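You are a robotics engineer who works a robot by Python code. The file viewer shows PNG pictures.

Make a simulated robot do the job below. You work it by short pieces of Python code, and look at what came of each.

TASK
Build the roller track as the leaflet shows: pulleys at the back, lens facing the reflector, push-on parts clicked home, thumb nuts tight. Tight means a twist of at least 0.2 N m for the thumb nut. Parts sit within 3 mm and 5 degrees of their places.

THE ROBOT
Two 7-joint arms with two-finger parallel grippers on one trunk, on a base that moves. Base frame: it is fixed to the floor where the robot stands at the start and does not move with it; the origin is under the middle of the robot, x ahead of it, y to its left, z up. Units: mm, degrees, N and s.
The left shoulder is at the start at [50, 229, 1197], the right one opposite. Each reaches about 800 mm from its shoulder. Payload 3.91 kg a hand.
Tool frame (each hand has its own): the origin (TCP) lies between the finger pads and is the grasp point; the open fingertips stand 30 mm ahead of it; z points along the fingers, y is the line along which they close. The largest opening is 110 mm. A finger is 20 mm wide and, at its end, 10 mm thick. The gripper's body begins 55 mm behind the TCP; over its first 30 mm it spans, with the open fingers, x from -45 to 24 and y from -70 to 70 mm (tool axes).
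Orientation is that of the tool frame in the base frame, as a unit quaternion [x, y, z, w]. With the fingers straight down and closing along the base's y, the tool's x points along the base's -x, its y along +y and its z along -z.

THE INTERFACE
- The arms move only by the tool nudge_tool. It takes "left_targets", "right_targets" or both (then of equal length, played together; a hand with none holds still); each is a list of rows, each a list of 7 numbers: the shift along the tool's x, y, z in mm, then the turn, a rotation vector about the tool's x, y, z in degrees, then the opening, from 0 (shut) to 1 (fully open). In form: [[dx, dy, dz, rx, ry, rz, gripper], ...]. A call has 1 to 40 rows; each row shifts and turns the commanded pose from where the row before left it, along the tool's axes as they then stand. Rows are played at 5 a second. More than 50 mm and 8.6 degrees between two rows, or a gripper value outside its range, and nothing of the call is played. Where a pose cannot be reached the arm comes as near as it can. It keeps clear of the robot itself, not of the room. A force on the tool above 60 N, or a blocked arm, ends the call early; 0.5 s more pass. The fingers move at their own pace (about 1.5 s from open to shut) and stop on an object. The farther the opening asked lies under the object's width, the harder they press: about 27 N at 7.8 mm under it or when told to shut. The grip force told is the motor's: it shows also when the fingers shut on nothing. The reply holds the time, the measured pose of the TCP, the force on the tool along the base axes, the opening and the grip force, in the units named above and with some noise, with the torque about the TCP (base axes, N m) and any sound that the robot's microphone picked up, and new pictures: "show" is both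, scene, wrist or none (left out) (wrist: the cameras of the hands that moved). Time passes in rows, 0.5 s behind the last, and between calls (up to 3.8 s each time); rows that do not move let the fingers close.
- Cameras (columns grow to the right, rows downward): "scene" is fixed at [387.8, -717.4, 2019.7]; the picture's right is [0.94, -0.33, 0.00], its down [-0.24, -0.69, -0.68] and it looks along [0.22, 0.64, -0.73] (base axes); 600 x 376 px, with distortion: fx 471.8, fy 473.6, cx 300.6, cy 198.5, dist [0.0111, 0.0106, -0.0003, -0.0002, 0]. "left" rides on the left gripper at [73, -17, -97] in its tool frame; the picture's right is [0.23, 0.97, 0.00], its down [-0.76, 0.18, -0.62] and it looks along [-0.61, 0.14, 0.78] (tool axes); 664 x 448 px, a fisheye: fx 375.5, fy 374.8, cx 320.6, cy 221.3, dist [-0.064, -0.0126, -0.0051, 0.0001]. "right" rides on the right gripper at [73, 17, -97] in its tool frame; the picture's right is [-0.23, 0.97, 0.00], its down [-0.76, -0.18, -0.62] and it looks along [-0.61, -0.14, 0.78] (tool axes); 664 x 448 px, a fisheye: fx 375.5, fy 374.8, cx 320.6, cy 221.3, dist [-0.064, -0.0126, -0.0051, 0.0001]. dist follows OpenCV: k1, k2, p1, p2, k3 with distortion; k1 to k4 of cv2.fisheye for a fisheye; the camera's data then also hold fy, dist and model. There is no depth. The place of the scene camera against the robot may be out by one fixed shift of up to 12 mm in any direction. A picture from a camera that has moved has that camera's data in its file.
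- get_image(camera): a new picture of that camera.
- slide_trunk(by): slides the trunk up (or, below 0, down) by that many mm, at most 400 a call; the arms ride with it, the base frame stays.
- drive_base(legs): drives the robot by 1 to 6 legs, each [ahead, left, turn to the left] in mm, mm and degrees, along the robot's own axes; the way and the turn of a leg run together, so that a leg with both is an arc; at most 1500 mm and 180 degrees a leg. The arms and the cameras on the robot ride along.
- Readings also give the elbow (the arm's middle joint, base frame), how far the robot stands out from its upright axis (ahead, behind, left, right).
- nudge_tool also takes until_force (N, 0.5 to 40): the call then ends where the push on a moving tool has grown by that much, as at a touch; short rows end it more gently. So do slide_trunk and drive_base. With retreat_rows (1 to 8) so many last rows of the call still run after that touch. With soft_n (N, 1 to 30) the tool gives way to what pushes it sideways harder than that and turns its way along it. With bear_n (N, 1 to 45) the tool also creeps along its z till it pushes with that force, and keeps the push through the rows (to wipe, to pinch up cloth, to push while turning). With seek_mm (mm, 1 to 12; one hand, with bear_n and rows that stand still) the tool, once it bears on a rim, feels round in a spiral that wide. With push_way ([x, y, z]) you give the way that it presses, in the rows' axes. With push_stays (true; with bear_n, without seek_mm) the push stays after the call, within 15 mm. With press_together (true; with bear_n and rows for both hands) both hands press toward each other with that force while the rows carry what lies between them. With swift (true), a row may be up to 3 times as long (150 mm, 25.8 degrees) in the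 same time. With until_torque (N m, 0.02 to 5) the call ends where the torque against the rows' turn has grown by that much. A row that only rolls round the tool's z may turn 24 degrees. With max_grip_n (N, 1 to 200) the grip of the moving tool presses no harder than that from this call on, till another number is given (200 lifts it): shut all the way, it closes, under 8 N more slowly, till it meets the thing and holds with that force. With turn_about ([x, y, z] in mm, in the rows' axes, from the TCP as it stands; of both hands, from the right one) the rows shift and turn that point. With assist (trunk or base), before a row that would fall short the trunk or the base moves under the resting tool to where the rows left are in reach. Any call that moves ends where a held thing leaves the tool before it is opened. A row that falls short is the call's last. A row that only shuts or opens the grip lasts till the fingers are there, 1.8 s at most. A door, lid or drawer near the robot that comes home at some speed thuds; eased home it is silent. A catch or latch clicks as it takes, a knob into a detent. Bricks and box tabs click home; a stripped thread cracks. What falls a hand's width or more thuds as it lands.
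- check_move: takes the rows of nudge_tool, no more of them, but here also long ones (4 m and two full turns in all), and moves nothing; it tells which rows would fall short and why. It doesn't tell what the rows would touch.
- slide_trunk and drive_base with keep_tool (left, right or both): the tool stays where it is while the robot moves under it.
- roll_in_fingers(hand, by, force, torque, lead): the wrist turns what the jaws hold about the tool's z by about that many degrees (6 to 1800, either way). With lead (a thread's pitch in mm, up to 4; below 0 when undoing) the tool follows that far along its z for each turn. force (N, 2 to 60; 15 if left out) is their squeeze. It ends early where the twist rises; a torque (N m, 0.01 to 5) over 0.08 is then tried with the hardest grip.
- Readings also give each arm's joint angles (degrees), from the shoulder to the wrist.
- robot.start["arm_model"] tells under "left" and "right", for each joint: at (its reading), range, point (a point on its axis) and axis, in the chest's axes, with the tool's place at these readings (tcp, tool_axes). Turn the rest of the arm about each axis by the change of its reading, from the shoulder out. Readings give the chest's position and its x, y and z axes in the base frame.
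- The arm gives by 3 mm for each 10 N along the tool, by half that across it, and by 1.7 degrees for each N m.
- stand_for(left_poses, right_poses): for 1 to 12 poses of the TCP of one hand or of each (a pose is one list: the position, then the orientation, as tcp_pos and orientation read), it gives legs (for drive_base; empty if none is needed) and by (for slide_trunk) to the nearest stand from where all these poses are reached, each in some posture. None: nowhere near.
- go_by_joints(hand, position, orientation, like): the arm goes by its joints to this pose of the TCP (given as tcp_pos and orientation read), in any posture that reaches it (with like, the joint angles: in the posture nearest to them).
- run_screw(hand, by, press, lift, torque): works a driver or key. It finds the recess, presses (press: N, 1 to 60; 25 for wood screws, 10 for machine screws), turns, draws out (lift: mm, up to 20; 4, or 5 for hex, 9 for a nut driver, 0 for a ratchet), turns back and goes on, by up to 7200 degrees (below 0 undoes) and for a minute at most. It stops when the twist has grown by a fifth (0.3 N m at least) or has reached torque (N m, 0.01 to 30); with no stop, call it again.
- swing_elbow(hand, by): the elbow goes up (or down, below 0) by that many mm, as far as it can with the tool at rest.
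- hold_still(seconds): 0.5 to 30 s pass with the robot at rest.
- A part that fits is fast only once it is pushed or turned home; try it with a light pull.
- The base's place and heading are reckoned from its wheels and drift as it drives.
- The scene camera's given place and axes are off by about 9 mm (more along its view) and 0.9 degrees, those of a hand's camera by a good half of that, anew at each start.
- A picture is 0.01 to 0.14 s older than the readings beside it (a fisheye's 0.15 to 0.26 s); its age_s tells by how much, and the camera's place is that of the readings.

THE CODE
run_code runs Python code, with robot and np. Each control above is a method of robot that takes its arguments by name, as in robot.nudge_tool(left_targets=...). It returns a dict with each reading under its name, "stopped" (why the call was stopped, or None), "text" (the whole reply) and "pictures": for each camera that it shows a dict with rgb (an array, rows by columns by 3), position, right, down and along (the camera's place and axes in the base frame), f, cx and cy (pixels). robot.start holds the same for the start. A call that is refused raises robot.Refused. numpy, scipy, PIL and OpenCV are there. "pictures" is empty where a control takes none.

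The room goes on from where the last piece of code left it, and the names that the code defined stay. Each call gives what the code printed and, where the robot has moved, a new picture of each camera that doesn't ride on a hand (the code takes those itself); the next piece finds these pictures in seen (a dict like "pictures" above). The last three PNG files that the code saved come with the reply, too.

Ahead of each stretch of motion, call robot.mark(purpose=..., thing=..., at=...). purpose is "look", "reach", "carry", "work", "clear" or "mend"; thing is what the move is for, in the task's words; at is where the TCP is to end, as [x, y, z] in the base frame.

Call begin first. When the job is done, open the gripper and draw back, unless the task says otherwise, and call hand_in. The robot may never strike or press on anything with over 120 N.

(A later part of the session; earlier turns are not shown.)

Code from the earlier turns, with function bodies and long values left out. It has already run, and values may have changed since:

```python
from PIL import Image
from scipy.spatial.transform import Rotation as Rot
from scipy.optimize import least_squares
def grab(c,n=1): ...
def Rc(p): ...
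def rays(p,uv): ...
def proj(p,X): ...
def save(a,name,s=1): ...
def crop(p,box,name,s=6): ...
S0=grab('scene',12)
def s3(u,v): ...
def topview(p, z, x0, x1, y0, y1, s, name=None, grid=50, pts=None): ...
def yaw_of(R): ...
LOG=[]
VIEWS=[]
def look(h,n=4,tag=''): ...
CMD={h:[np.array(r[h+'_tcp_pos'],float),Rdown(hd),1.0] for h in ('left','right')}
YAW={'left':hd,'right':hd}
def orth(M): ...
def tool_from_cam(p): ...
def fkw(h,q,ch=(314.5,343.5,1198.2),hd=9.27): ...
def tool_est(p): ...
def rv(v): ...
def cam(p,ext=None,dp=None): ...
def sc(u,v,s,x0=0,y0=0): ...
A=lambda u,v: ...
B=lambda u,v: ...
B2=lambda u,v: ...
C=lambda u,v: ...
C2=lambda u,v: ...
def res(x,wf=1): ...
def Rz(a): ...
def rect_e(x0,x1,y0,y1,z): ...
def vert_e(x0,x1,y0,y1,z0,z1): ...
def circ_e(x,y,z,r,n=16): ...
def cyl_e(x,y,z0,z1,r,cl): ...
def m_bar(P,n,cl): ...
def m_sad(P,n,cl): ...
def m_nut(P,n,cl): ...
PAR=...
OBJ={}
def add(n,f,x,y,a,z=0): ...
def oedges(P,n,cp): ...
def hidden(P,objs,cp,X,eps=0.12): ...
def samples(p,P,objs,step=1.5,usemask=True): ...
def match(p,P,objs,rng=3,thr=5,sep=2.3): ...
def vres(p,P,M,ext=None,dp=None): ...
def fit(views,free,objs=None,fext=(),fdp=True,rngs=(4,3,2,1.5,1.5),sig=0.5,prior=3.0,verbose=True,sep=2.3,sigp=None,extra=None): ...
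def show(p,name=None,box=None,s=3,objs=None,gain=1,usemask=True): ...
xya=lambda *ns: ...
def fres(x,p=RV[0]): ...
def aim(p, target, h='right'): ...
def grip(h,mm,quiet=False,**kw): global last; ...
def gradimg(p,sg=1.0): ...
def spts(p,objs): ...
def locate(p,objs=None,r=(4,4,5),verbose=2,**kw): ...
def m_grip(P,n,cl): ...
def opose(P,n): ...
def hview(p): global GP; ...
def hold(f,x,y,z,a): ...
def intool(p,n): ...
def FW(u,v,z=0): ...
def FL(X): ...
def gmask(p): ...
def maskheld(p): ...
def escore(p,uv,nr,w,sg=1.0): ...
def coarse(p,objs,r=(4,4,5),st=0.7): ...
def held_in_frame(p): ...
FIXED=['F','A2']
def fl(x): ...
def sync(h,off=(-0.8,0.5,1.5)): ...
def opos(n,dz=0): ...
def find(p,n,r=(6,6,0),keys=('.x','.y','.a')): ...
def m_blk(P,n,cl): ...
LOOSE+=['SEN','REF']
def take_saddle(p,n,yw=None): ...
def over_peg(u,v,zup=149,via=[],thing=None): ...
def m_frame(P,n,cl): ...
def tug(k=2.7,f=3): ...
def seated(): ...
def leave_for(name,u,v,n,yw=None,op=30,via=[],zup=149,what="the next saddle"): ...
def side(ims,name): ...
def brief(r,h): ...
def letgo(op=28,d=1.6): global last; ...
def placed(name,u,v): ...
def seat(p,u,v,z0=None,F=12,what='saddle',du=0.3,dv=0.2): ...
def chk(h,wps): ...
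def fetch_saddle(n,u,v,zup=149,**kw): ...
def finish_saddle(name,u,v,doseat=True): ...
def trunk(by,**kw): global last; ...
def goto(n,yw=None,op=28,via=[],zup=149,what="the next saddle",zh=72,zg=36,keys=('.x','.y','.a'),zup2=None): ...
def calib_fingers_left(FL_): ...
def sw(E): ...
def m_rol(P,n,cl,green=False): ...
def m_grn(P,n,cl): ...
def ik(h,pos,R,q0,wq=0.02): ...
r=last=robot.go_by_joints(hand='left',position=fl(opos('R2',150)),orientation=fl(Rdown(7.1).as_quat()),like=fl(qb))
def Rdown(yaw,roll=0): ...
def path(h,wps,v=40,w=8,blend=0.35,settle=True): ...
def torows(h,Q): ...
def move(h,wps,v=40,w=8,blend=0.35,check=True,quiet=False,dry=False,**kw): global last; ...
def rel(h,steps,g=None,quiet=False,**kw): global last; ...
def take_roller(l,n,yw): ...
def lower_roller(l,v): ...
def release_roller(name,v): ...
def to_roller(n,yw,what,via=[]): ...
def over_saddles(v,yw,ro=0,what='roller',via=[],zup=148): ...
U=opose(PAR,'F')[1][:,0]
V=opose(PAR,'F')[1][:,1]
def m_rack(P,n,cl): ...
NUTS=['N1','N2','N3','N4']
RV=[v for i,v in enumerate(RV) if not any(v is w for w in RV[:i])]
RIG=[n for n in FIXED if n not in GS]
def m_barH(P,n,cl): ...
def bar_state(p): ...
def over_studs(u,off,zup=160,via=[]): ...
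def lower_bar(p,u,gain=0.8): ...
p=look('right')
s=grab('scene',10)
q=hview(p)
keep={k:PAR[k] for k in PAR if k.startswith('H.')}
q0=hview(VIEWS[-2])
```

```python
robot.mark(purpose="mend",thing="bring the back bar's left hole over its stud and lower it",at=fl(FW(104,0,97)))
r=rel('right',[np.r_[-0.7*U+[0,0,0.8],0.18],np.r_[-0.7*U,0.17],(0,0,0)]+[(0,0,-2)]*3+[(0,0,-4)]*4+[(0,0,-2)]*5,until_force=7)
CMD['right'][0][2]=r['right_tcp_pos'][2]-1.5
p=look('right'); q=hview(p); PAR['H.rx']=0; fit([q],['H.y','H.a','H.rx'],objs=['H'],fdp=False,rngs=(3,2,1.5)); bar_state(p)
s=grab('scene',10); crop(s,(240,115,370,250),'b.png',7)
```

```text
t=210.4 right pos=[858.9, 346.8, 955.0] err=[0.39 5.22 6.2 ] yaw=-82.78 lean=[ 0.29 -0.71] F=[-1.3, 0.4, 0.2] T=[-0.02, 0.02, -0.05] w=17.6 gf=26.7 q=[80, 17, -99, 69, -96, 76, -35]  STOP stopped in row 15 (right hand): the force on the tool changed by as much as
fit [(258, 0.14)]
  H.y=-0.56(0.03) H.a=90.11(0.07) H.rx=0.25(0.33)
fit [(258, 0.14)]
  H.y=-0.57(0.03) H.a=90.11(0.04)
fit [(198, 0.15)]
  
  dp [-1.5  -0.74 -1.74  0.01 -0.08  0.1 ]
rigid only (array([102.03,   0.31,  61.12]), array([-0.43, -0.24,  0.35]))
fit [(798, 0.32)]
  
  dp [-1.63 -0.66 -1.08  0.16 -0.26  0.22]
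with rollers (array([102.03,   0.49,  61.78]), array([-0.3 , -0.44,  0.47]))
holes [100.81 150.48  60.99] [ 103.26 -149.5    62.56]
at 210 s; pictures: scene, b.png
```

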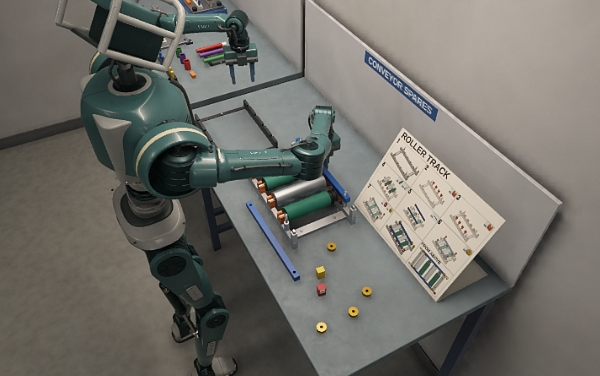

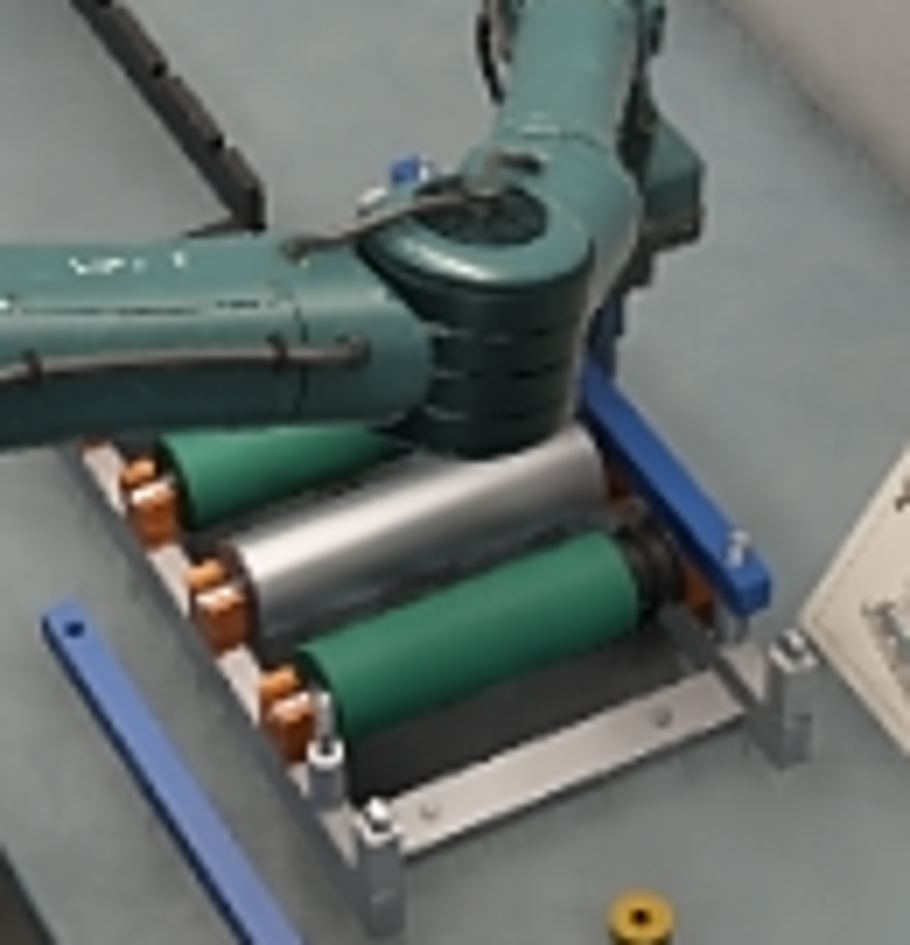

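```python
robot.mark(purpose="clear",thing="let go of the back bar",at=fl(FW(104,0,140)))
grip('right',28); CMD['right'][0][2]=last['right_tcp_pos'][2]-1.5
add('BB',m_bar,*FW(104,0)[:2],PAR['F.a'],61.3); FIXED.append('BB')
o,R=opose(PAR,'bar1'); G1=o+R@[0,74,0]; yw=PAR['bar1.a']-90-0.15; OFF=np.array([0.8,3.0,1.0])
robot.mark(purpose="reach",thing="the front hold-down bar",at=fl(G1+[0,0,34]))
c=CMD['right'][0]
move('right',[([c[0],c[1],PAR['zt']+135],YAW['right'],28),(G1+[0,0,130]-OFF,yw,30),(G1+[0,0,70]-OFF,yw,30)],blend=.45)
p=look('right'); p['objs']=FIXED+LOOSE; locate(p,RIG+['bar1'],r=(3,3,3)); print(intool(p,'bar1'),cam(p)['tool'][0]-p['cmd']); show(p,'a.png',s=2.2); RV.append(p)
s=grab('scene',10); crop(s,(240,115,370,250),'b.png',6)
```

```text
t=210.9 right pos=[858.8, 346.3, 955.0] err=[0.29 4.72 1.5 ] yaw=-82.87 lean=[ 0.41 -0.06] F=[-0.2, -0.6, 0.0] T=[-0.02, 0.02, 0.03] w=28.5 gf=0.1 q=[80, 18, -99, 70, -96, 75, -35]
t=213.6 right pos=[609.3, 241.7, 926.1] err=[0.89 3.27 0.32] yaw=-82.14 lean=[ 0.26 -0.23] F=[0.4, -0.1, 0.2] T=[0.0, -0.01, 0.02] w=28.5 gf=0.1 q=[73, 45, -111, 131, -122, 75, 4]
fit [(941, 0.24)]
  
  dp [ 0.56 -0.93  0.01 -0.02 -0.01 -0.13]
[-73.14  -0.48  69.27] [ 1.52  2.58 -0.09]
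at 214 s; pictures: scene, a.png, b.png
```

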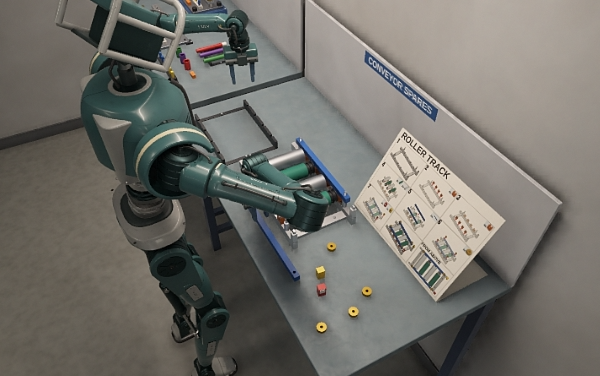

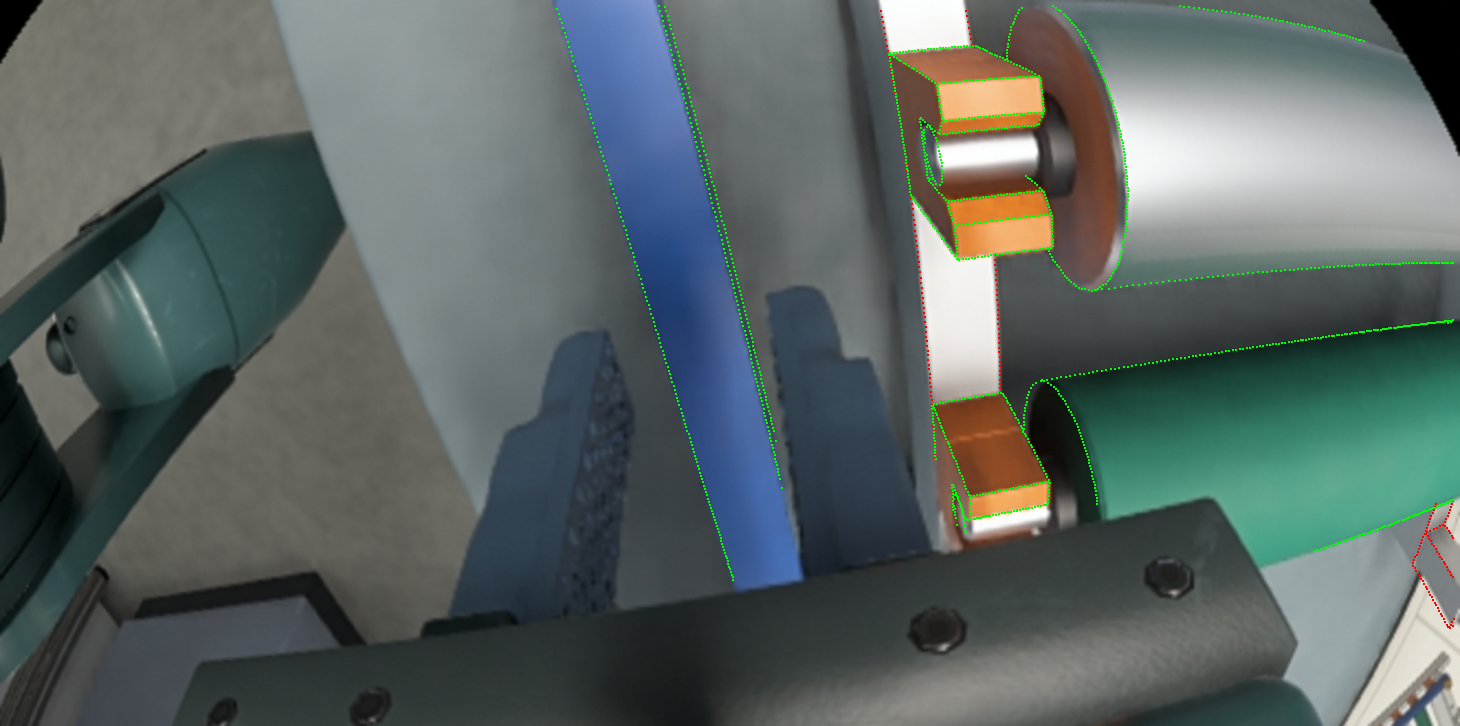

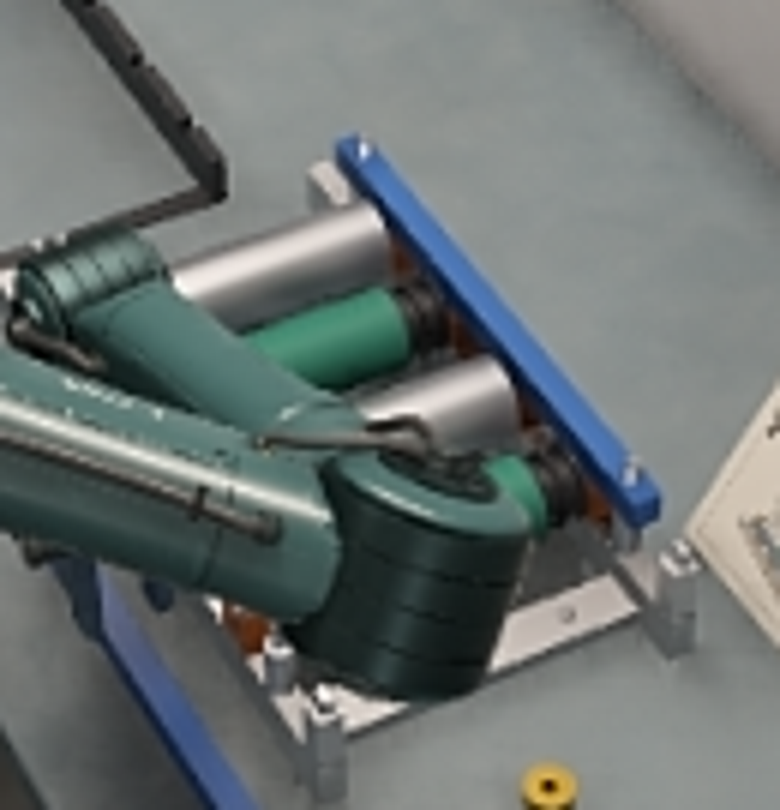

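```python
move('right',[(aim(p,G1+[0,0,34.8])+Rdown(yw).apply([0,.5,0]),yw,28.5)],v=22)
r=grip('right',0); assert 17<r['right_grip_width']<18.5
p2=look('right'); p2['objs']=FIXED+LOOSE; locate(p2,RIG,r=(3,3,3)); t=intool(p2,'bar1'); print(t)
hold(m_barH,t[0],-0.5,t[2],90.1); q=hview(p2); fit([q],['H.y','H.a'],objs=['H'],fdp=False,rngs=(4,3,2,1.5)); keep={k:PAR[k] for k in PAR if k.startswith('H.')}
fit([q],['H.y','H.a','H.rx','H.z'],objs=['H'],fdp=False,rngs=(2,1.5)); ref={k:PAR[k] for k in keep}; PAR.update(keep)
LOOSE.remove('bar1')
p=over_studs(-104,np.array([1.2,2.8,-5.0]),zup=160); q=hview(p); keep2={k:PAR[k] for k in keep}
fit([q],['H.y','H.a','H.rx','H.z'],objs=['H'],fdp=False,rngs=(2,1.5)); now={k:PAR[k] for k in keep}; PAR.update(keep2)
show(p,'a.png',s=2.2); s=grab('scene',10); l=look('left',6)
side([Image.fromarray(s['rgb'][130:260,220:350].astype(np.uint8)).resize((780,780),Image.BICUBIC),Image.fromarray(l['rgb'][220:330,185:295].astype(np.uint8)).resize((770,770),Image.BICUBIC)],'b.png')
```

```text
t=215.0 right pos=[610.7, 242.7, 891.1] err=[ 2.52  3.78 -0.57] yaw=-82.14 lean=[ 0.33 -0.14] F=[-0.3, 0.0, 0.2] T=[-0.04, -0.01, 0.01] w=28.5 gf=0.1 q=[69, 43, -112, 127, -126, 72, 4]
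t=215.6 right pos=[610.7, 242.7, 891.1] err=[ 2.52  3.78 -0.57] yaw=-82.14 lean=[ 0.41 -0.05] F=[-0.1, 0.6, 0.3] T=[0.01, 0.02, 0.0] w=17.6 gf=27.1 q=[69, 43, -112, 127, -126, 72, 4]
fit [(613, 0.19)]
  
  dp [-0.45 -0.35 -0.83 -0.07  0.05  0.02]
[-74.25  -0.13  34.69]
fit [(260, 0.19)]
  H.y=0.12(0.13) H.a=90.47(0.06)
fit [(260, 0.12)]
  H.y=-0.04(0.37) H.a=90.36(0.17) H.rx=0.70(0.88) H.z=35.63(1.83)
t=218.4 right pos=[643.7, 394.7, 1000.3] err=[0.5  4.4  0.83] yaw=-83.35 lean=[-0.15 -0.17] F=[-0.7, 0.5, -1.5] T=[0.12, 0.0, 0.0] w=17.2 gf=27.3 q=[82, 17, -99, 112, -102, 83, 9]
fit [(236, 0.17)]
  H.y=0.08(0.07) H.a=90.47(0.04)
fit [(158, 0.26)]
  
  dp [ 0.33  0.65 -0.13  0.03 -0.02  0.01]
rigid only (array([-103.45,    1.36,  109.27]), array([-0.04,  0.11,  0.04]))
fit [(1120, 0.42)]
  
  dp [ 0.22  0.43 -0.55  0.03 -0.09  0.11]
with rollers (array([-103.42,    1.14,  108.86]), array([-0.05,  0.05,  0.14]))
holes [-103.78  151.14  108.73] [-103.06 -148.86  108.99]
fit [(234, 0.14)]
  H.y=0.82(0.57) H.a=90.74(0.28) H.rx=-1.11(1.25) H.z=31.56(2.49)
at 218 s; pictures: scene, a.png, b.png
```

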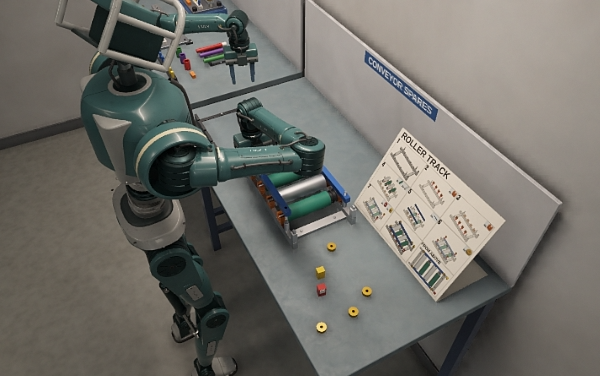

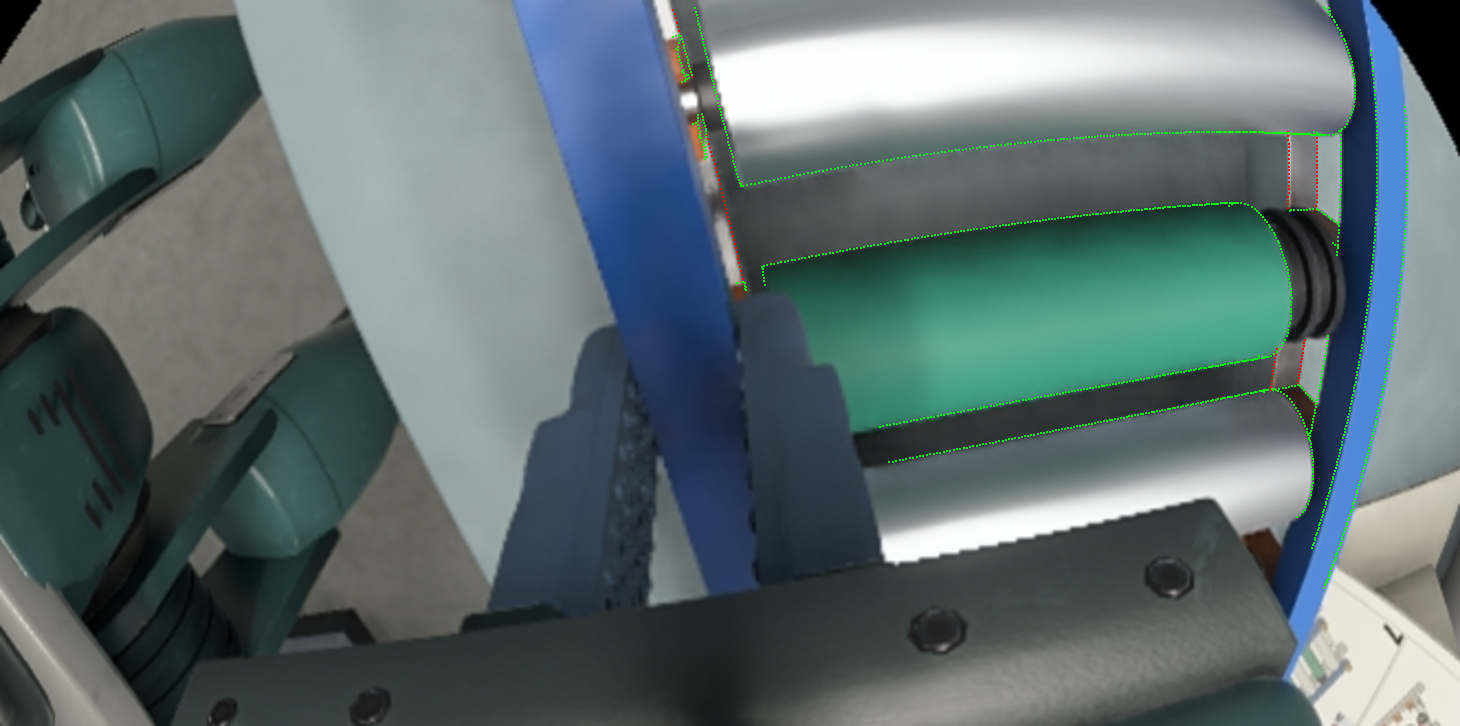

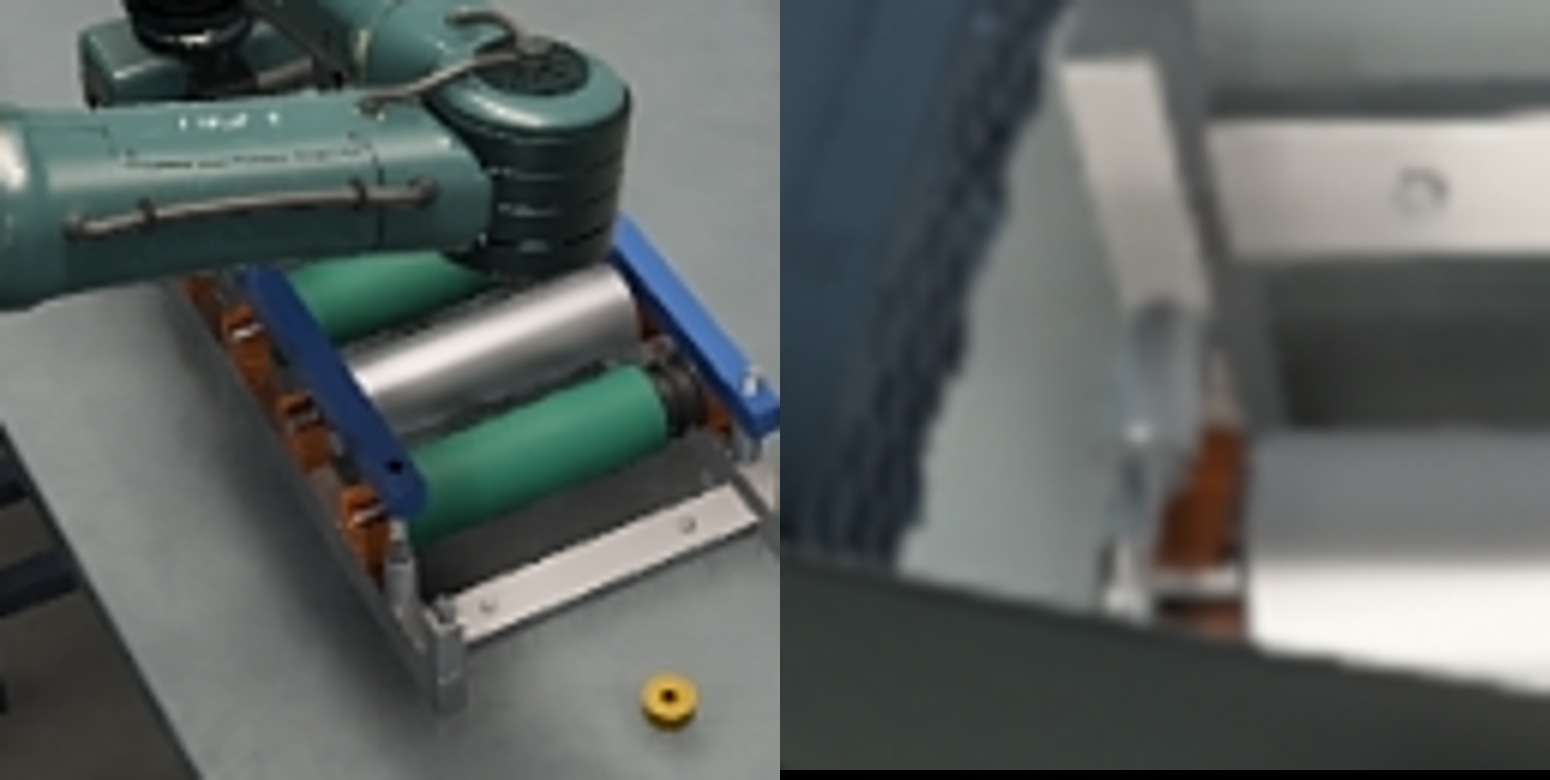

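```python
def scam(p,x):
    q=dict(p); C=rv(x[3:])@orth(Rc(S0)); q['position']=np.array(S0['position'])+x[:3]; q['right'],q['down'],q['along']=C.T; return q
pts=[(opos('N4',14.6),s3(964,981)),(opos('N3',14.6),s3(1060,935)),(opos('N1',14.6),s3(994,739)),(opos('N2',14.6),s3(1100,872))]
for n,a,b in (('bar1',(751,614),(883,816)),('bar2',(1076,699),(1262,927))):
    o,R=opose(PAR,n); pts+=[(o+R@[0,150,19.4],s3(*a)),(o+R@[0,-150,19.4],s3(*b))]
pts+=[(FW(104,150,96),s3(902,413)),(FW(-104,150,96),s3(739,465))]
SX=least_squares(lambda x:(proj(scam(S0,x),[a for a,b in pts])-[b for a,b in pts]).ravel(),np.zeros(6)).x
objs0=['F','bar1','bar2','SEN','REF','K']+NUTS+['S%d'%i for i in range(1,9)]
def mres(c,M):
    o=[]
    for m in M:
        if len(m['ei'])==0: continue
        E,_=oedges(PAR,m['n'],c['position']); X=E[m['ei'],0]+(E[m['ei'],1]-E[m['ei'],0])*m['t'][:,None]; o.append(((proj(c,X)-m['uv'])*m['nr']).sum(1)*m['w'])
    return np.concatenate(o)
for rng in (2,1.5,1):
    M=match(scam(S0,SX),PAR,objs0,rng); s_=least_squares(lambda x:mres(scam(S0,x),M),SX,loss='cauchy',f_scale=0.2); SX=s_.x; print(SX,len(s_.fun),np.median(abs(s_.fun)))
def darkspot(p,uv,r=3):
    g=p['rgb'][...,2].astype(float); u0,v0=np.round(uv).astype(int); yy,xx=np.mgrid[v0-r:v0+r+1,u0-r:u0+r+1]; G=g[v0-r:v0+r+1,u0-r:u0+r+1]; m=np.hypot(xx-uv[0],yy-uv[1])<r-.4
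    s_=least_squares(lambda x:(x[2]-x[3]*np.exp(-((xx-x[0])**2/x[4]**2+(yy-x[1])**2/x[5]**2)/2)-G)[m],[uv[0],uv[1],G[m].max(),np.ptp(G[m]),1,1]); return s_.x[:2]
for n in ('bar1','bar2'):
    o,R=opose(PAR,n)
    for sg in (1,-1): uv=proj(scam(S0,SX),o+R@[0,sg*150,19.4])[0]; print(n,darkspot(S0,uv)-uv)
def far_hole(s):
    c=scam(s,SX); hview(p); o,R=opose(PAR,'H'); X=o+R@[0,-150,19.4]; uv=proj(c,X)[0]; d=darkspot(s,uv); d=darkspot(s,d); ray=rays(c,d)[0]
    t=((X-c['position'])@V)/(ray@V); print('model',FL(X),'scene (same v)',FL(c['position']+t*ray),d-uv); return c
c=far_hole(s); OBJ['H']=m_bar; c['objs']=['F','H']; show(c,'a.png',(265,185,315,245),14); OBJ['H']=m_barH
```

```text
[-10.8   -0.81  -9.05   0.49  -0.32  -1.77] 876 0.05606046842693109
[-10.77  -0.85  -9.08   0.49  -0.31  -1.77] 868 0.05530944474782187
[-10.82  -0.9   -9.23   0.5   -0.32  -1.77] 858 0.05418106638310101
bar1 [ 0.06 -0.03]
bar1 [-0.01 -0.02]
bar2 [ 0.03 -0.13]
bar2 [0.07 0.06]
model [-103.04 -148.84  128.39] scene (same v) [-103.91 -148.84  126.41] [-0.25  0.56]
at 218 s; pictures: a.png
```

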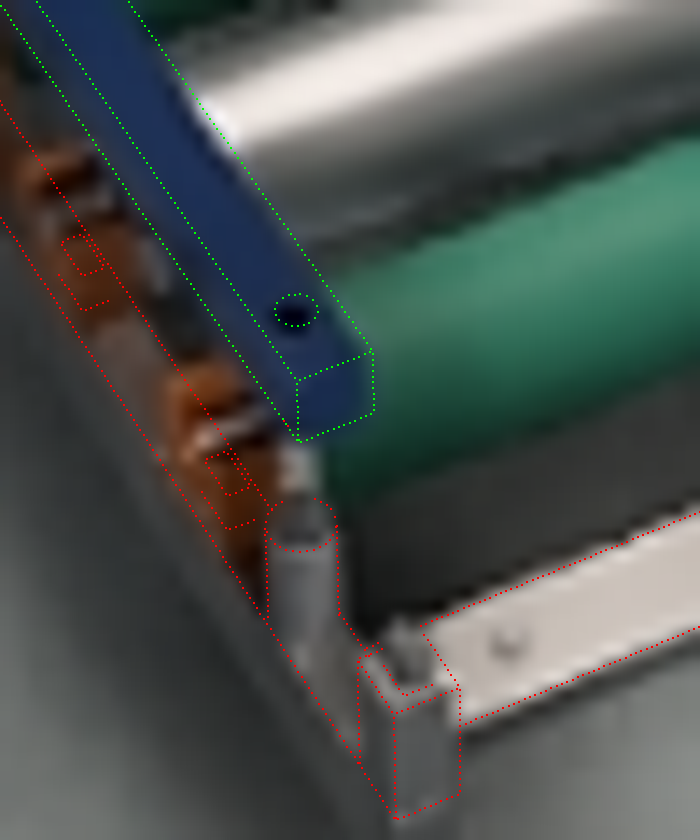

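```python
r=rel('right',[-0.2*U-0.7*V+[0,0,-4.5],-0.4*V+[0,0,-3],(0,0,-1),(0,0,0),(0,0,0)])
p=look('right'); bar_state(p); s=grab('scene',12); c=far_hole(s)
```

```text
t=219.5 right pos=[643.5, 394.0, 991.6] err=[0.36 4.82 0.63] yaw=-83.35 lean=[ 0.01 -0.16] F=[0.2, -0.2, -1.2] T=[0.14, -0.01, 0.02] w=17.2 gf=26.8 q=[81, 17, -100, 112, -103, 82, 9]
fit [(236, 0.19)]
  H.y=0.04(0.07) H.a=90.44(0.04)
fit [(150, 0.33)]
  
  dp [ 0.65 -0.34 -0.99  0.01  0.02 -0.02]
rigid only (array([-103.8 ,   -0.79,   99.84]), array([-0.08,  0.06,  0.02]))
fit [(1096, 0.43)]
  
  dp [ 0.58 -0.61 -1.44 -0.07 -0.04  0.13]
with rollers (array([-103.68,   -1.09,   99.49]), array([-0.16,  0.01,  0.17]))
holes [-104.13  148.9    99.06] [-103.23 -151.09   99.92]
model [-103.23 -151.04  119.32] scene (same v) [-104.26 -151.04  118.75] [-0.31  0.25]
at 220 s; pictures: scene
```

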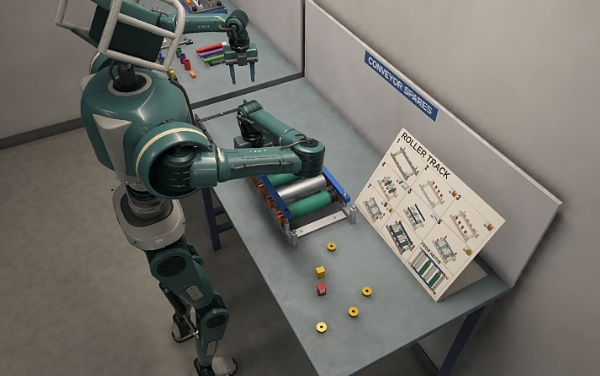

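```python
print(lower_bar(p,-104,gain=0.3))
p=look('right'); bar_state(p)
s=grab('scene',10); l=look('left',6)
side([Image.fromarray(s['rgb'][130:260,220:350].astype(np.uint8)).resize((650,650),Image.BICUBIC),Image.fromarray(l['rgb'][220:330,185:295].astype(np.uint8)).resize((650,650),Image.BICUBIC)],'b.png')
```

```text
t=222.9 right pos=[643.4, 393.8, 954.5] err=[0.4  4.3  9.23] yaw=-83.19 lean=[ 0.02 -0.32] F=[0.0, 0.8, 0.2] T=[-0.05, -0.04, 0.06] w=17.2 gf=27.5 q=[77, 16, -103, 109, -107, 79, 9]  STOP stopped in row 15 (right hand): the force on the tool changed by as much as
sunk 37.1 of 38.2
True
fit [(255, 0.29)]
  H.y=-0.10(0.13) H.a=90.32(0.07)
fit [(115, 0.2)]
  
  dp [ 0.61  0.13 -1.15 -0.01  0.04 -0.01]
rigid only (array([-104.14,   -0.25,   61.95]), array([-0.25,  0.1 ,  0.03]))
fit [(858, 0.38)]
  
  dp [ 0.63 -0.4  -1.45 -0.04  0.01  0.17]
with rollers (array([-103.95,   -0.81,   61.7 ]), array([-0.29,  0.08,  0.2 ]))
holes [-104.48  149.19   60.94] [-103.43 -150.81   62.46]
at 223 s; pictures: scene, b.png
```

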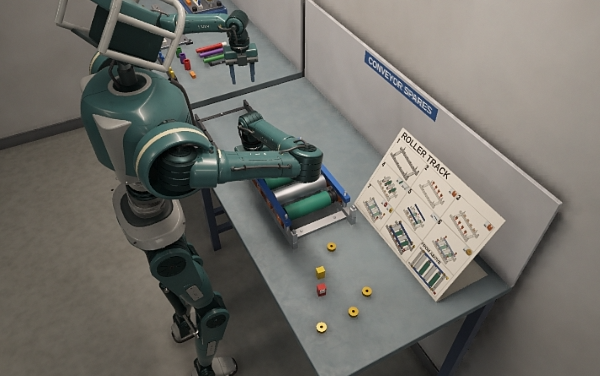

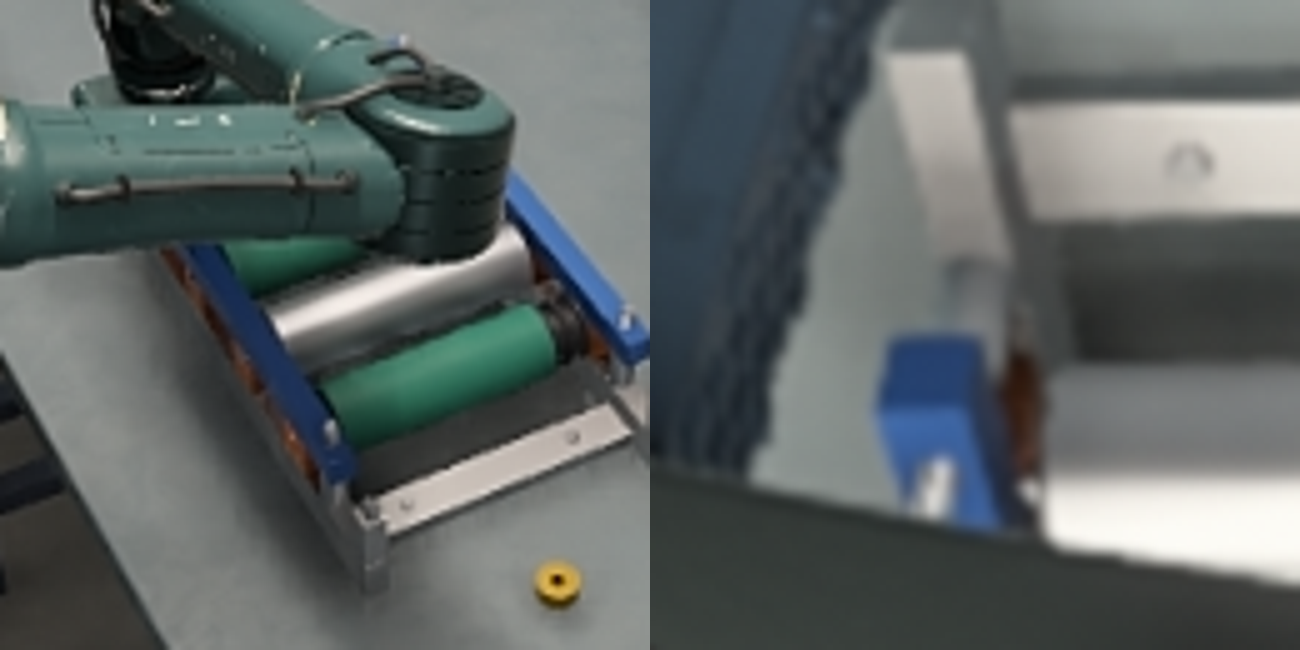

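```python
robot.mark(purpose="clear",thing="let go of the front bar",at=fl(FW(-104,74,145)))
grip('right',26); CMD['right'][0][2]=last['right_tcp_pos'][2]-1.5
add('BF',m_bar,*FW(-104,0)[:2],PAR['F.a'],61.3); FIXED.append('BF')
OFF=np.array([1.0,3.3,0.5])
p=goto('N1',yw=-83,op=38,what="the first thumb nut",zh=56,zg=33,keys=('.x','.y'))
side([show(p,None,(240,70,400,230),5),topview(cam(p),PAR['zt']+PAR['nh'],PAR['N1.x']-20,PAR['N1.x']+20,PAR['N1.y']-20,PAR['N1.y']+20,20,grid=0)],'a.png')
```

```text
t=223.5 right pos=[644.1, 394.1, 953.7] err=[1.1 4.6 0.7] yaw=-83.19 lean=[ 0.02 -0.32] F=[-0.8, 0.3, 0.2] T=[-0.01, 0.0, -0.02] w=25.5 gf=0.1 q=[77, 16, -103, 109, -107, 79, 8]
t=227.0 right pos=[779.6, 70.6, 917.7] err=[0.23 2.81 5.42] yaw=-83.03 lean=[ 0.26 -0.23] F=[-0.1, -0.6, 0.1] T=[-0.02, -0.02, 0.02] w=38.5 gf=0.1 q=[77, 65, -105, 101, -102, 65, -48]
fit [(144, 0.23)]
  N1.x=780.04(1.00) N1.y=71.22(1.02)
  dp [-0.   -0.   -1.26  0.01  0.    0.  ]
[ 0.63  0.04 59.58] [0.49 3.   4.08]
at 227 s; pictures: scene, a.png
```

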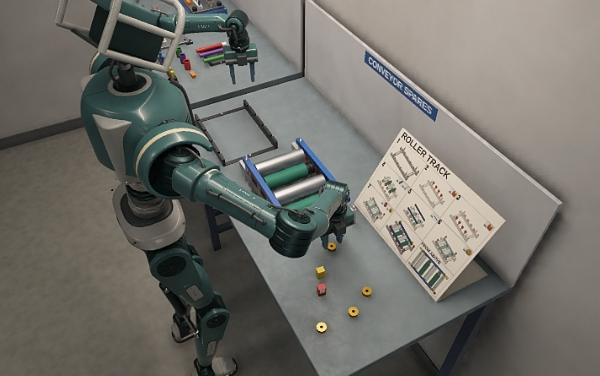

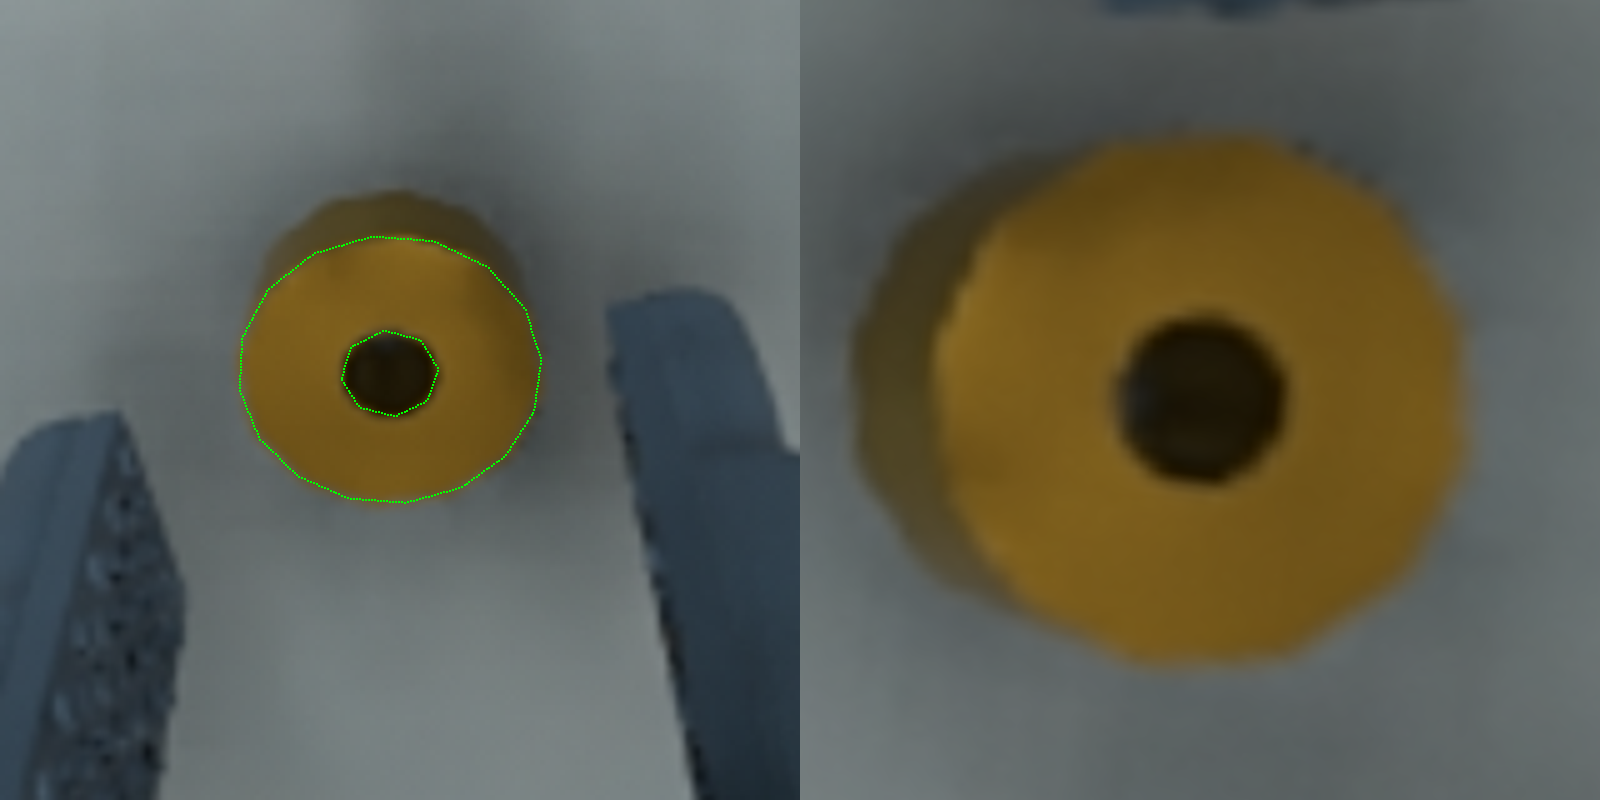

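```python
def m_nut12(P,n,cl):
    r=P['nr']/np.cos(np.pi/12); a=np.radians(15+30*np.arange(13)); c=[(r*np.cos(t),r*np.sin(t),P['nh']) for t in a]
    return list(zip(c[:-1],c[1:]))+circ_e(0,0,P['nh'],P['ni'],12),[(0,0,P['nr']+.2,0,P['nh'])]
def nut_angle(p,n):
    OBJ[n]=m_nut12; best=[]
    for a in np.arange(-15,15,3.):
        PAR[n+'.a']=a; M=match(p,PAR,[n],2); best.append((np.mean(np.abs(vres(p,PAR,M))),a))
    PAR[n+'.a']=min(best)[1]; fit([p],xya(n),objs=[n],rngs=(2,1.5),verbose=2)
PAR['nr']=13.1; nut_angle(p,'N1'); fit([p],['nr','ni'],objs=['N1'],fdp=False,rngs=(2,1.5))
def take_nut(p,n,yw0):
    yw=PAR[n+'.a']-90-0.15; yw+=30*round((yw0-yw)/30)
    move('right',[(aim(p,opos(n,33.8))+Rdown(yw).apply([0,.3,0]),yw,CMD['right'][2]*110)],v=15)
    r=grip('right',0); assert 24<r['right_grip_width']<28
    p2=look('right'); hold(m_nut12,0,-0.3,33.3,90.1); q=hview(p2); d=coarse(q,['H'],(3,3,0),0.5); PAR['H.x']+=(d@GP[1])[0]
    fit([q],['H.x','H.y','H.z','H.a'],objs=['H'],fdp=False,rngs=(4,3,2,1.5)); LOOSE.remove(n)
    return show(q,None,(260,120,380,240),4,objs=['H'])
def nut_state(p,keys=('H.x','H.y')):
    p['objs']=FIXED+LOOSE; q=hview(p); fit([q],list(keys),objs=['H'],fdp=False,rngs=(3,2,1.5))
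    maskheld(p); locate(p,RIG,r=(3,3,3)); print(held_in_frame(p)[0],'offset',cam(p)['tool'][0]-p['cmd'])
def over_stud(u,v,yw,off,zup=160,zh=116):
    T=lambda z:FW(u,v,z)-Rdown(yw).apply([PAR['H.x'],PAR['H.y'],PAR['H.z']])
    robot.mark(purpose="carry",thing="thumb nut onto its stud",at=fl(T(93)))
    c=CMD['right'][0]
    move('right',[([c[0],c[1],PAR['zt']+zup],YAW['right'],0),(T(zup-28)-off,yw,0),(T(zh)-off,yw,0)],blend=.5)
    p=look('right'); nut_state(p); return p
b=take_nut(p,'N1',-85)
p=over_stud(104,150,-88,np.array([0.5,4,1.5])); side([show(p,None,s=2),b],'a.png')
```

```text
fit [(146, 0.14)]
  N1.x=780.03(1.00) N1.y=71.27(1.02) N1.a=3.50(0.94)
  dp [-0.   -0.   -1.33  0.01  0.   -0.  ]
fit [(148, 0.12)]
  nr=13.11(0.03) ni=4.20(0.04)
t=228.3 right pos=[780.9, 71.2, 889.3] err=[1.05 2.91 2.73] yaw=-86.51 lean=[ 0.09 -0.24] F=[-0.1, 0.3, -0.5] T=[-0.01, -0.01, -0.01] w=38.5 gf=0.0 q=[73, 62, -106, 98, -103, 62, -44]
t=229.1 right pos=[780.8, 71.1, 889.1] err=[0.95 2.81 2.53] yaw=-86.51 lean=[ 0.09 -0.24] F=[-0.8, -0.3, -0.1] T=[-0.01, 0.0, -0.02] w=25.4 gf=27.4 q=[73, 62, -106, 98, -103, 62, -44]
fit [(136, 0.13)]
  H.x=0.57(0.17) H.y=-0.49(0.05) H.z=32.44(0.29) H.a=90.17(0.96)
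t=233.1 right pos=[843.1, 493.3, 1005.9] err=[2.06 3.95 2.18] yaw=-88.06 lean=[ 0.17 -0.32] F=[0.0, 0.6, -0.6] T=[-0.03, -0.02, -0.02] w=25.4 gf=27.4 q=[83, -9, -96, 44, -92, 82, -29]
fit [(127, 0.16)]
  H.x=0.47(0.03) H.y=-0.47(0.04)
fit [(530, 0.15)]
  
  dp [ 0.55 -0.13 -0.6   0.01 -0.02  0.  ]
[105.91 148.74 115.92] offset [2.42 3.24 1.43]
at 233 s; pictures: scene, a.png
```

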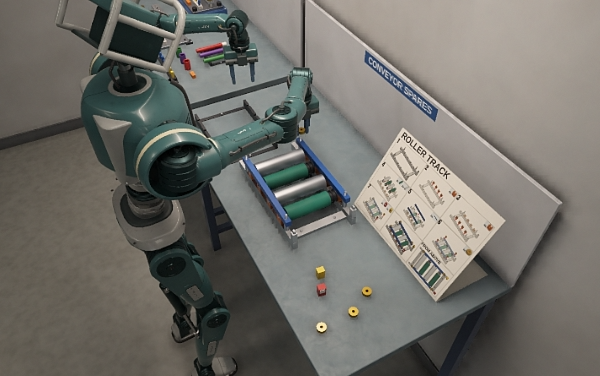

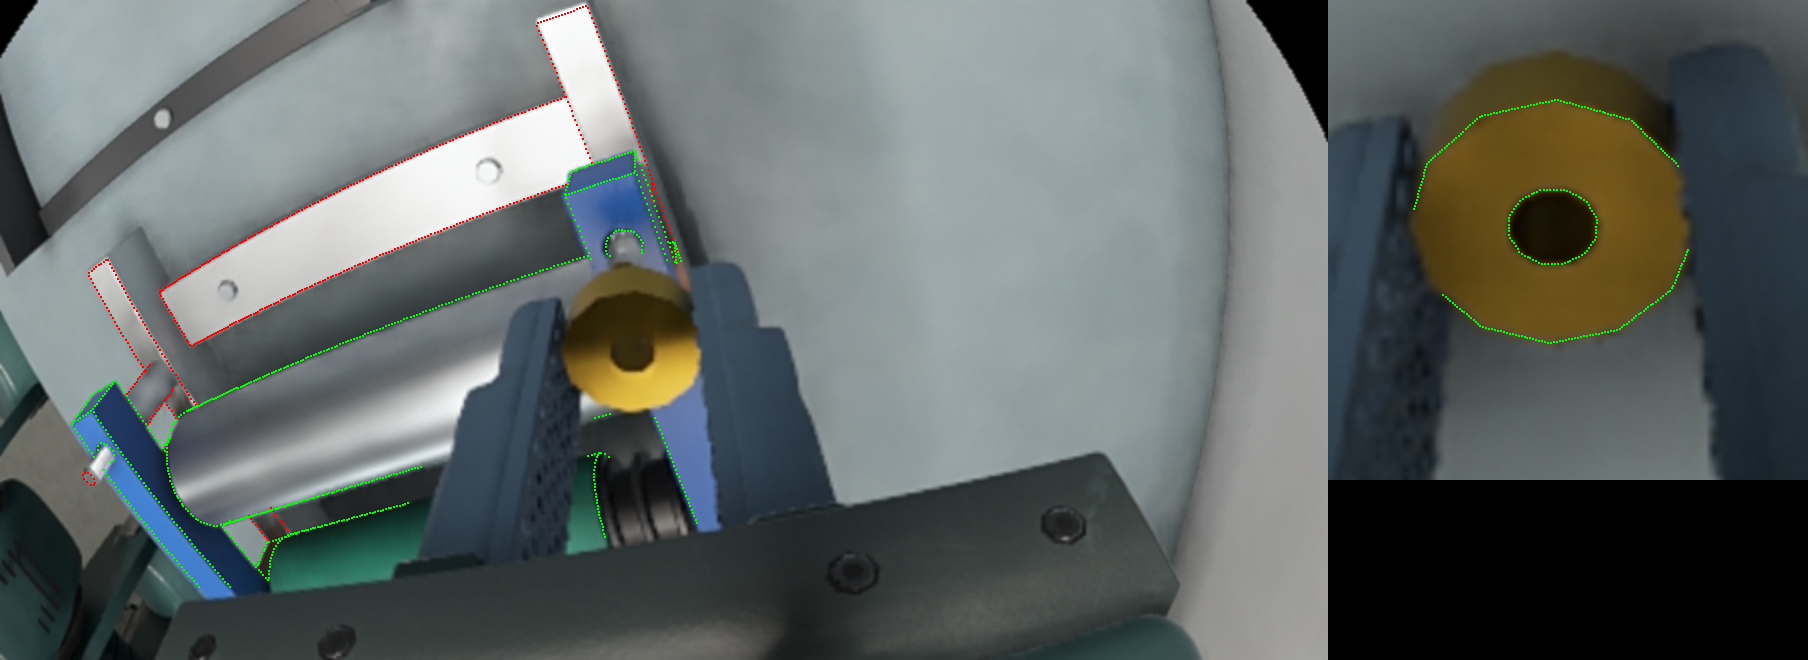

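```python
def set_nut(p,u,v):
    e,_=held_in_frame(p); d=FW(u,v,e[2])-FW(*e); assert np.linalg.norm(d)<5; a=e[2]-99
    rel('right',[d*.6+[0,0,-a*.4],d*.4+[0,0,-a*.4],(0,0,-a*.17),(0,0,-a*.03),(0,0,0)],quiet=True)
    p=look('right'); nut_state(p); e,_=held_in_frame(p); d=(FW(u,v,e[2])-FW(*e))*0.7; zs=last['right_tcp_pos'][2]; c0=CMD['right'][0][2]
    r=rel('right',[d+[0,0,-0.7]]+[(0,0,-1.5)]*10,until_force=3); CMD['right'][0][2]=c0-(zs-r['right_tcp_pos'][2])
    p=look('right'); nut_state(p,('H.x','H.y','H.z')); return p
p=set_nut(p,104,150); side([show(p,None,(200,20,420,240),3.5),show(hview(p),None,(260,120,380,240),6,objs=['H'],gain=1.3)],'a.png')
print([l for l in last['text'].split('\n') if 'allow' in l])
```

```text
fit [(133, 0.2)]
  H.x=0.50(0.03) H.y=-0.44(0.04)
fit [(534, 0.15)]
  
  dp [ 0.96  0.88 -0.14  0.04 -0.01  0.01]
[104.12 150.86  99.21] offset [2.39 4.03 1.63]
t=236.8 right pos=[841.1, 493.2, 977.2] err=[2.12 3.43 6.1 ] yaw=-88.22 lean=[ 0.25 -0.24] F=[0.7, 0.5, 0.7] T=[0.06, 0.01, -0.01] w=25.4 gf=27.1 q=[80, -10, -97, 42, -93, 79, -30]  STOP stopped in row 11 (right hand): the force on the tool changed by as much as
fit [(137, 0.17)]
  H.x=0.38(0.14) H.y=-0.47(0.05) H.z=32.79(0.24)
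fit [(539, 0.16)]
  
  dp [ 0.68  0.66 -0.37  0.03 -0.03 -0.  ]
[104.19 150.01  87.09] offset [2.58 3.93 0.67]
["right joints allow a turn about the tool's z of: [200.0, -140.0]"]
at 237 s; pictures: scene, a.png
```

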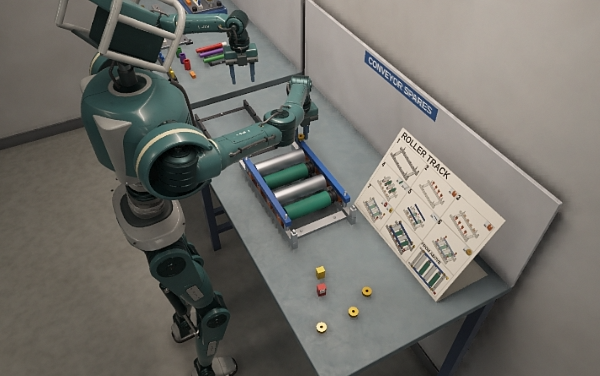

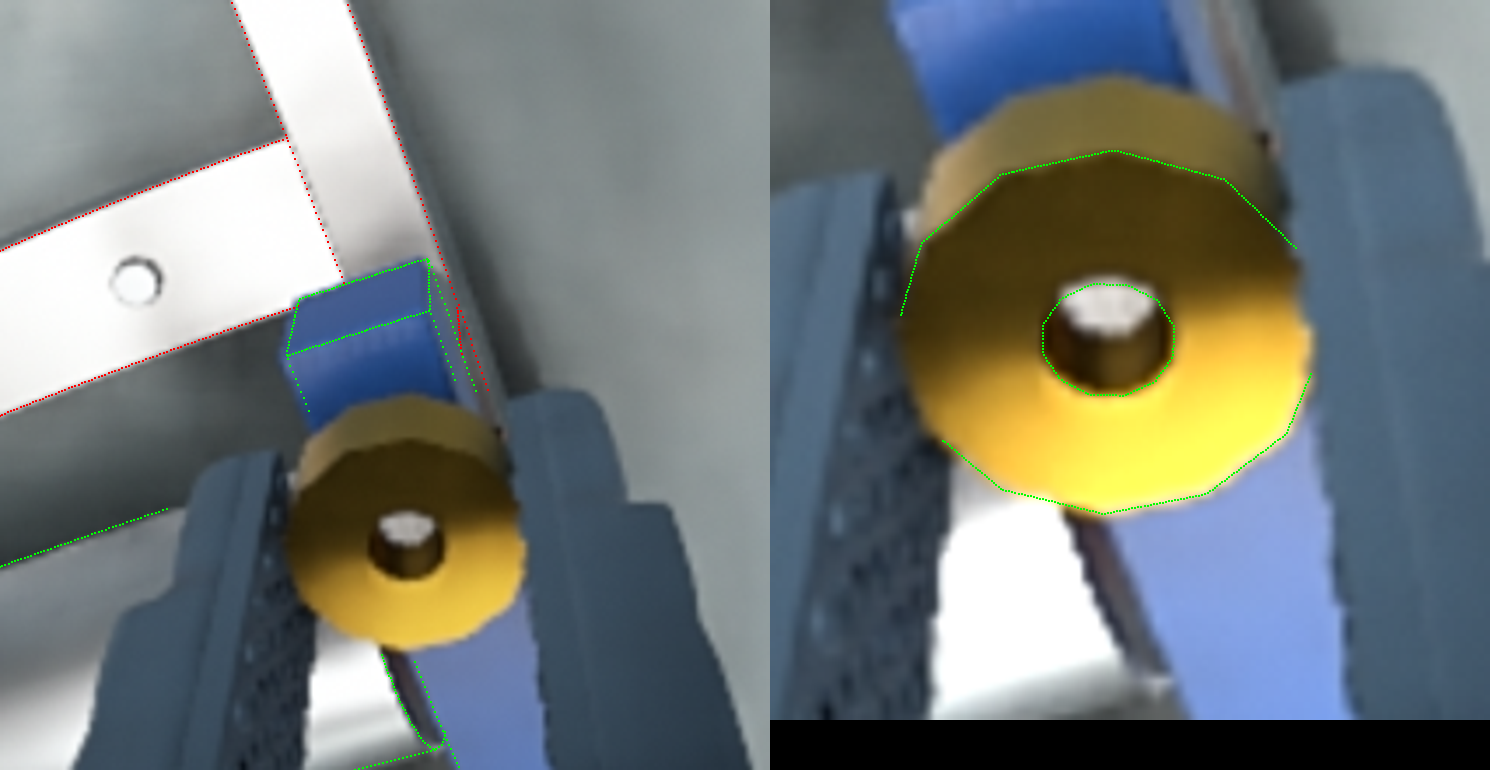

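```python
robot.mark(purpose="work",thing="screw the thumb nut down tight",at=fl(FW(104,150,114)))
r=last=robot.roll_in_fingers(hand='right',by=1800,torque=0.32,lead=1.25); LOG.append(r); brief(r,'right'); print(r['stopped'])
def sync_yaw(h='right'):
    y=yaw_of(Rot.from_quat(last[h+'_orientation'])); y+=360*round((YAW[h]-y)/360); return y
p=look('right'); p['objs']=FIXED+LOOSE; save(p['rgb'][:330],'a.png',2)
```

```text
t=294.1 right pos=[839.6, 496.7, 972.2] err=[ 0.62  6.93 -3.8 ] yaw=91.14 lean=[-0.32 -0.65] F=[0.3, -1.0, 0.4] T=[0.02, 0.01, 0.01] w=39.8 gf=0.0 q=[80, -11, -97, 40, -93, 80, 150]
   >> fingers rolled: 1441.0 | strokes: 11
None
at 294 s; pictures: scene, a.png
```

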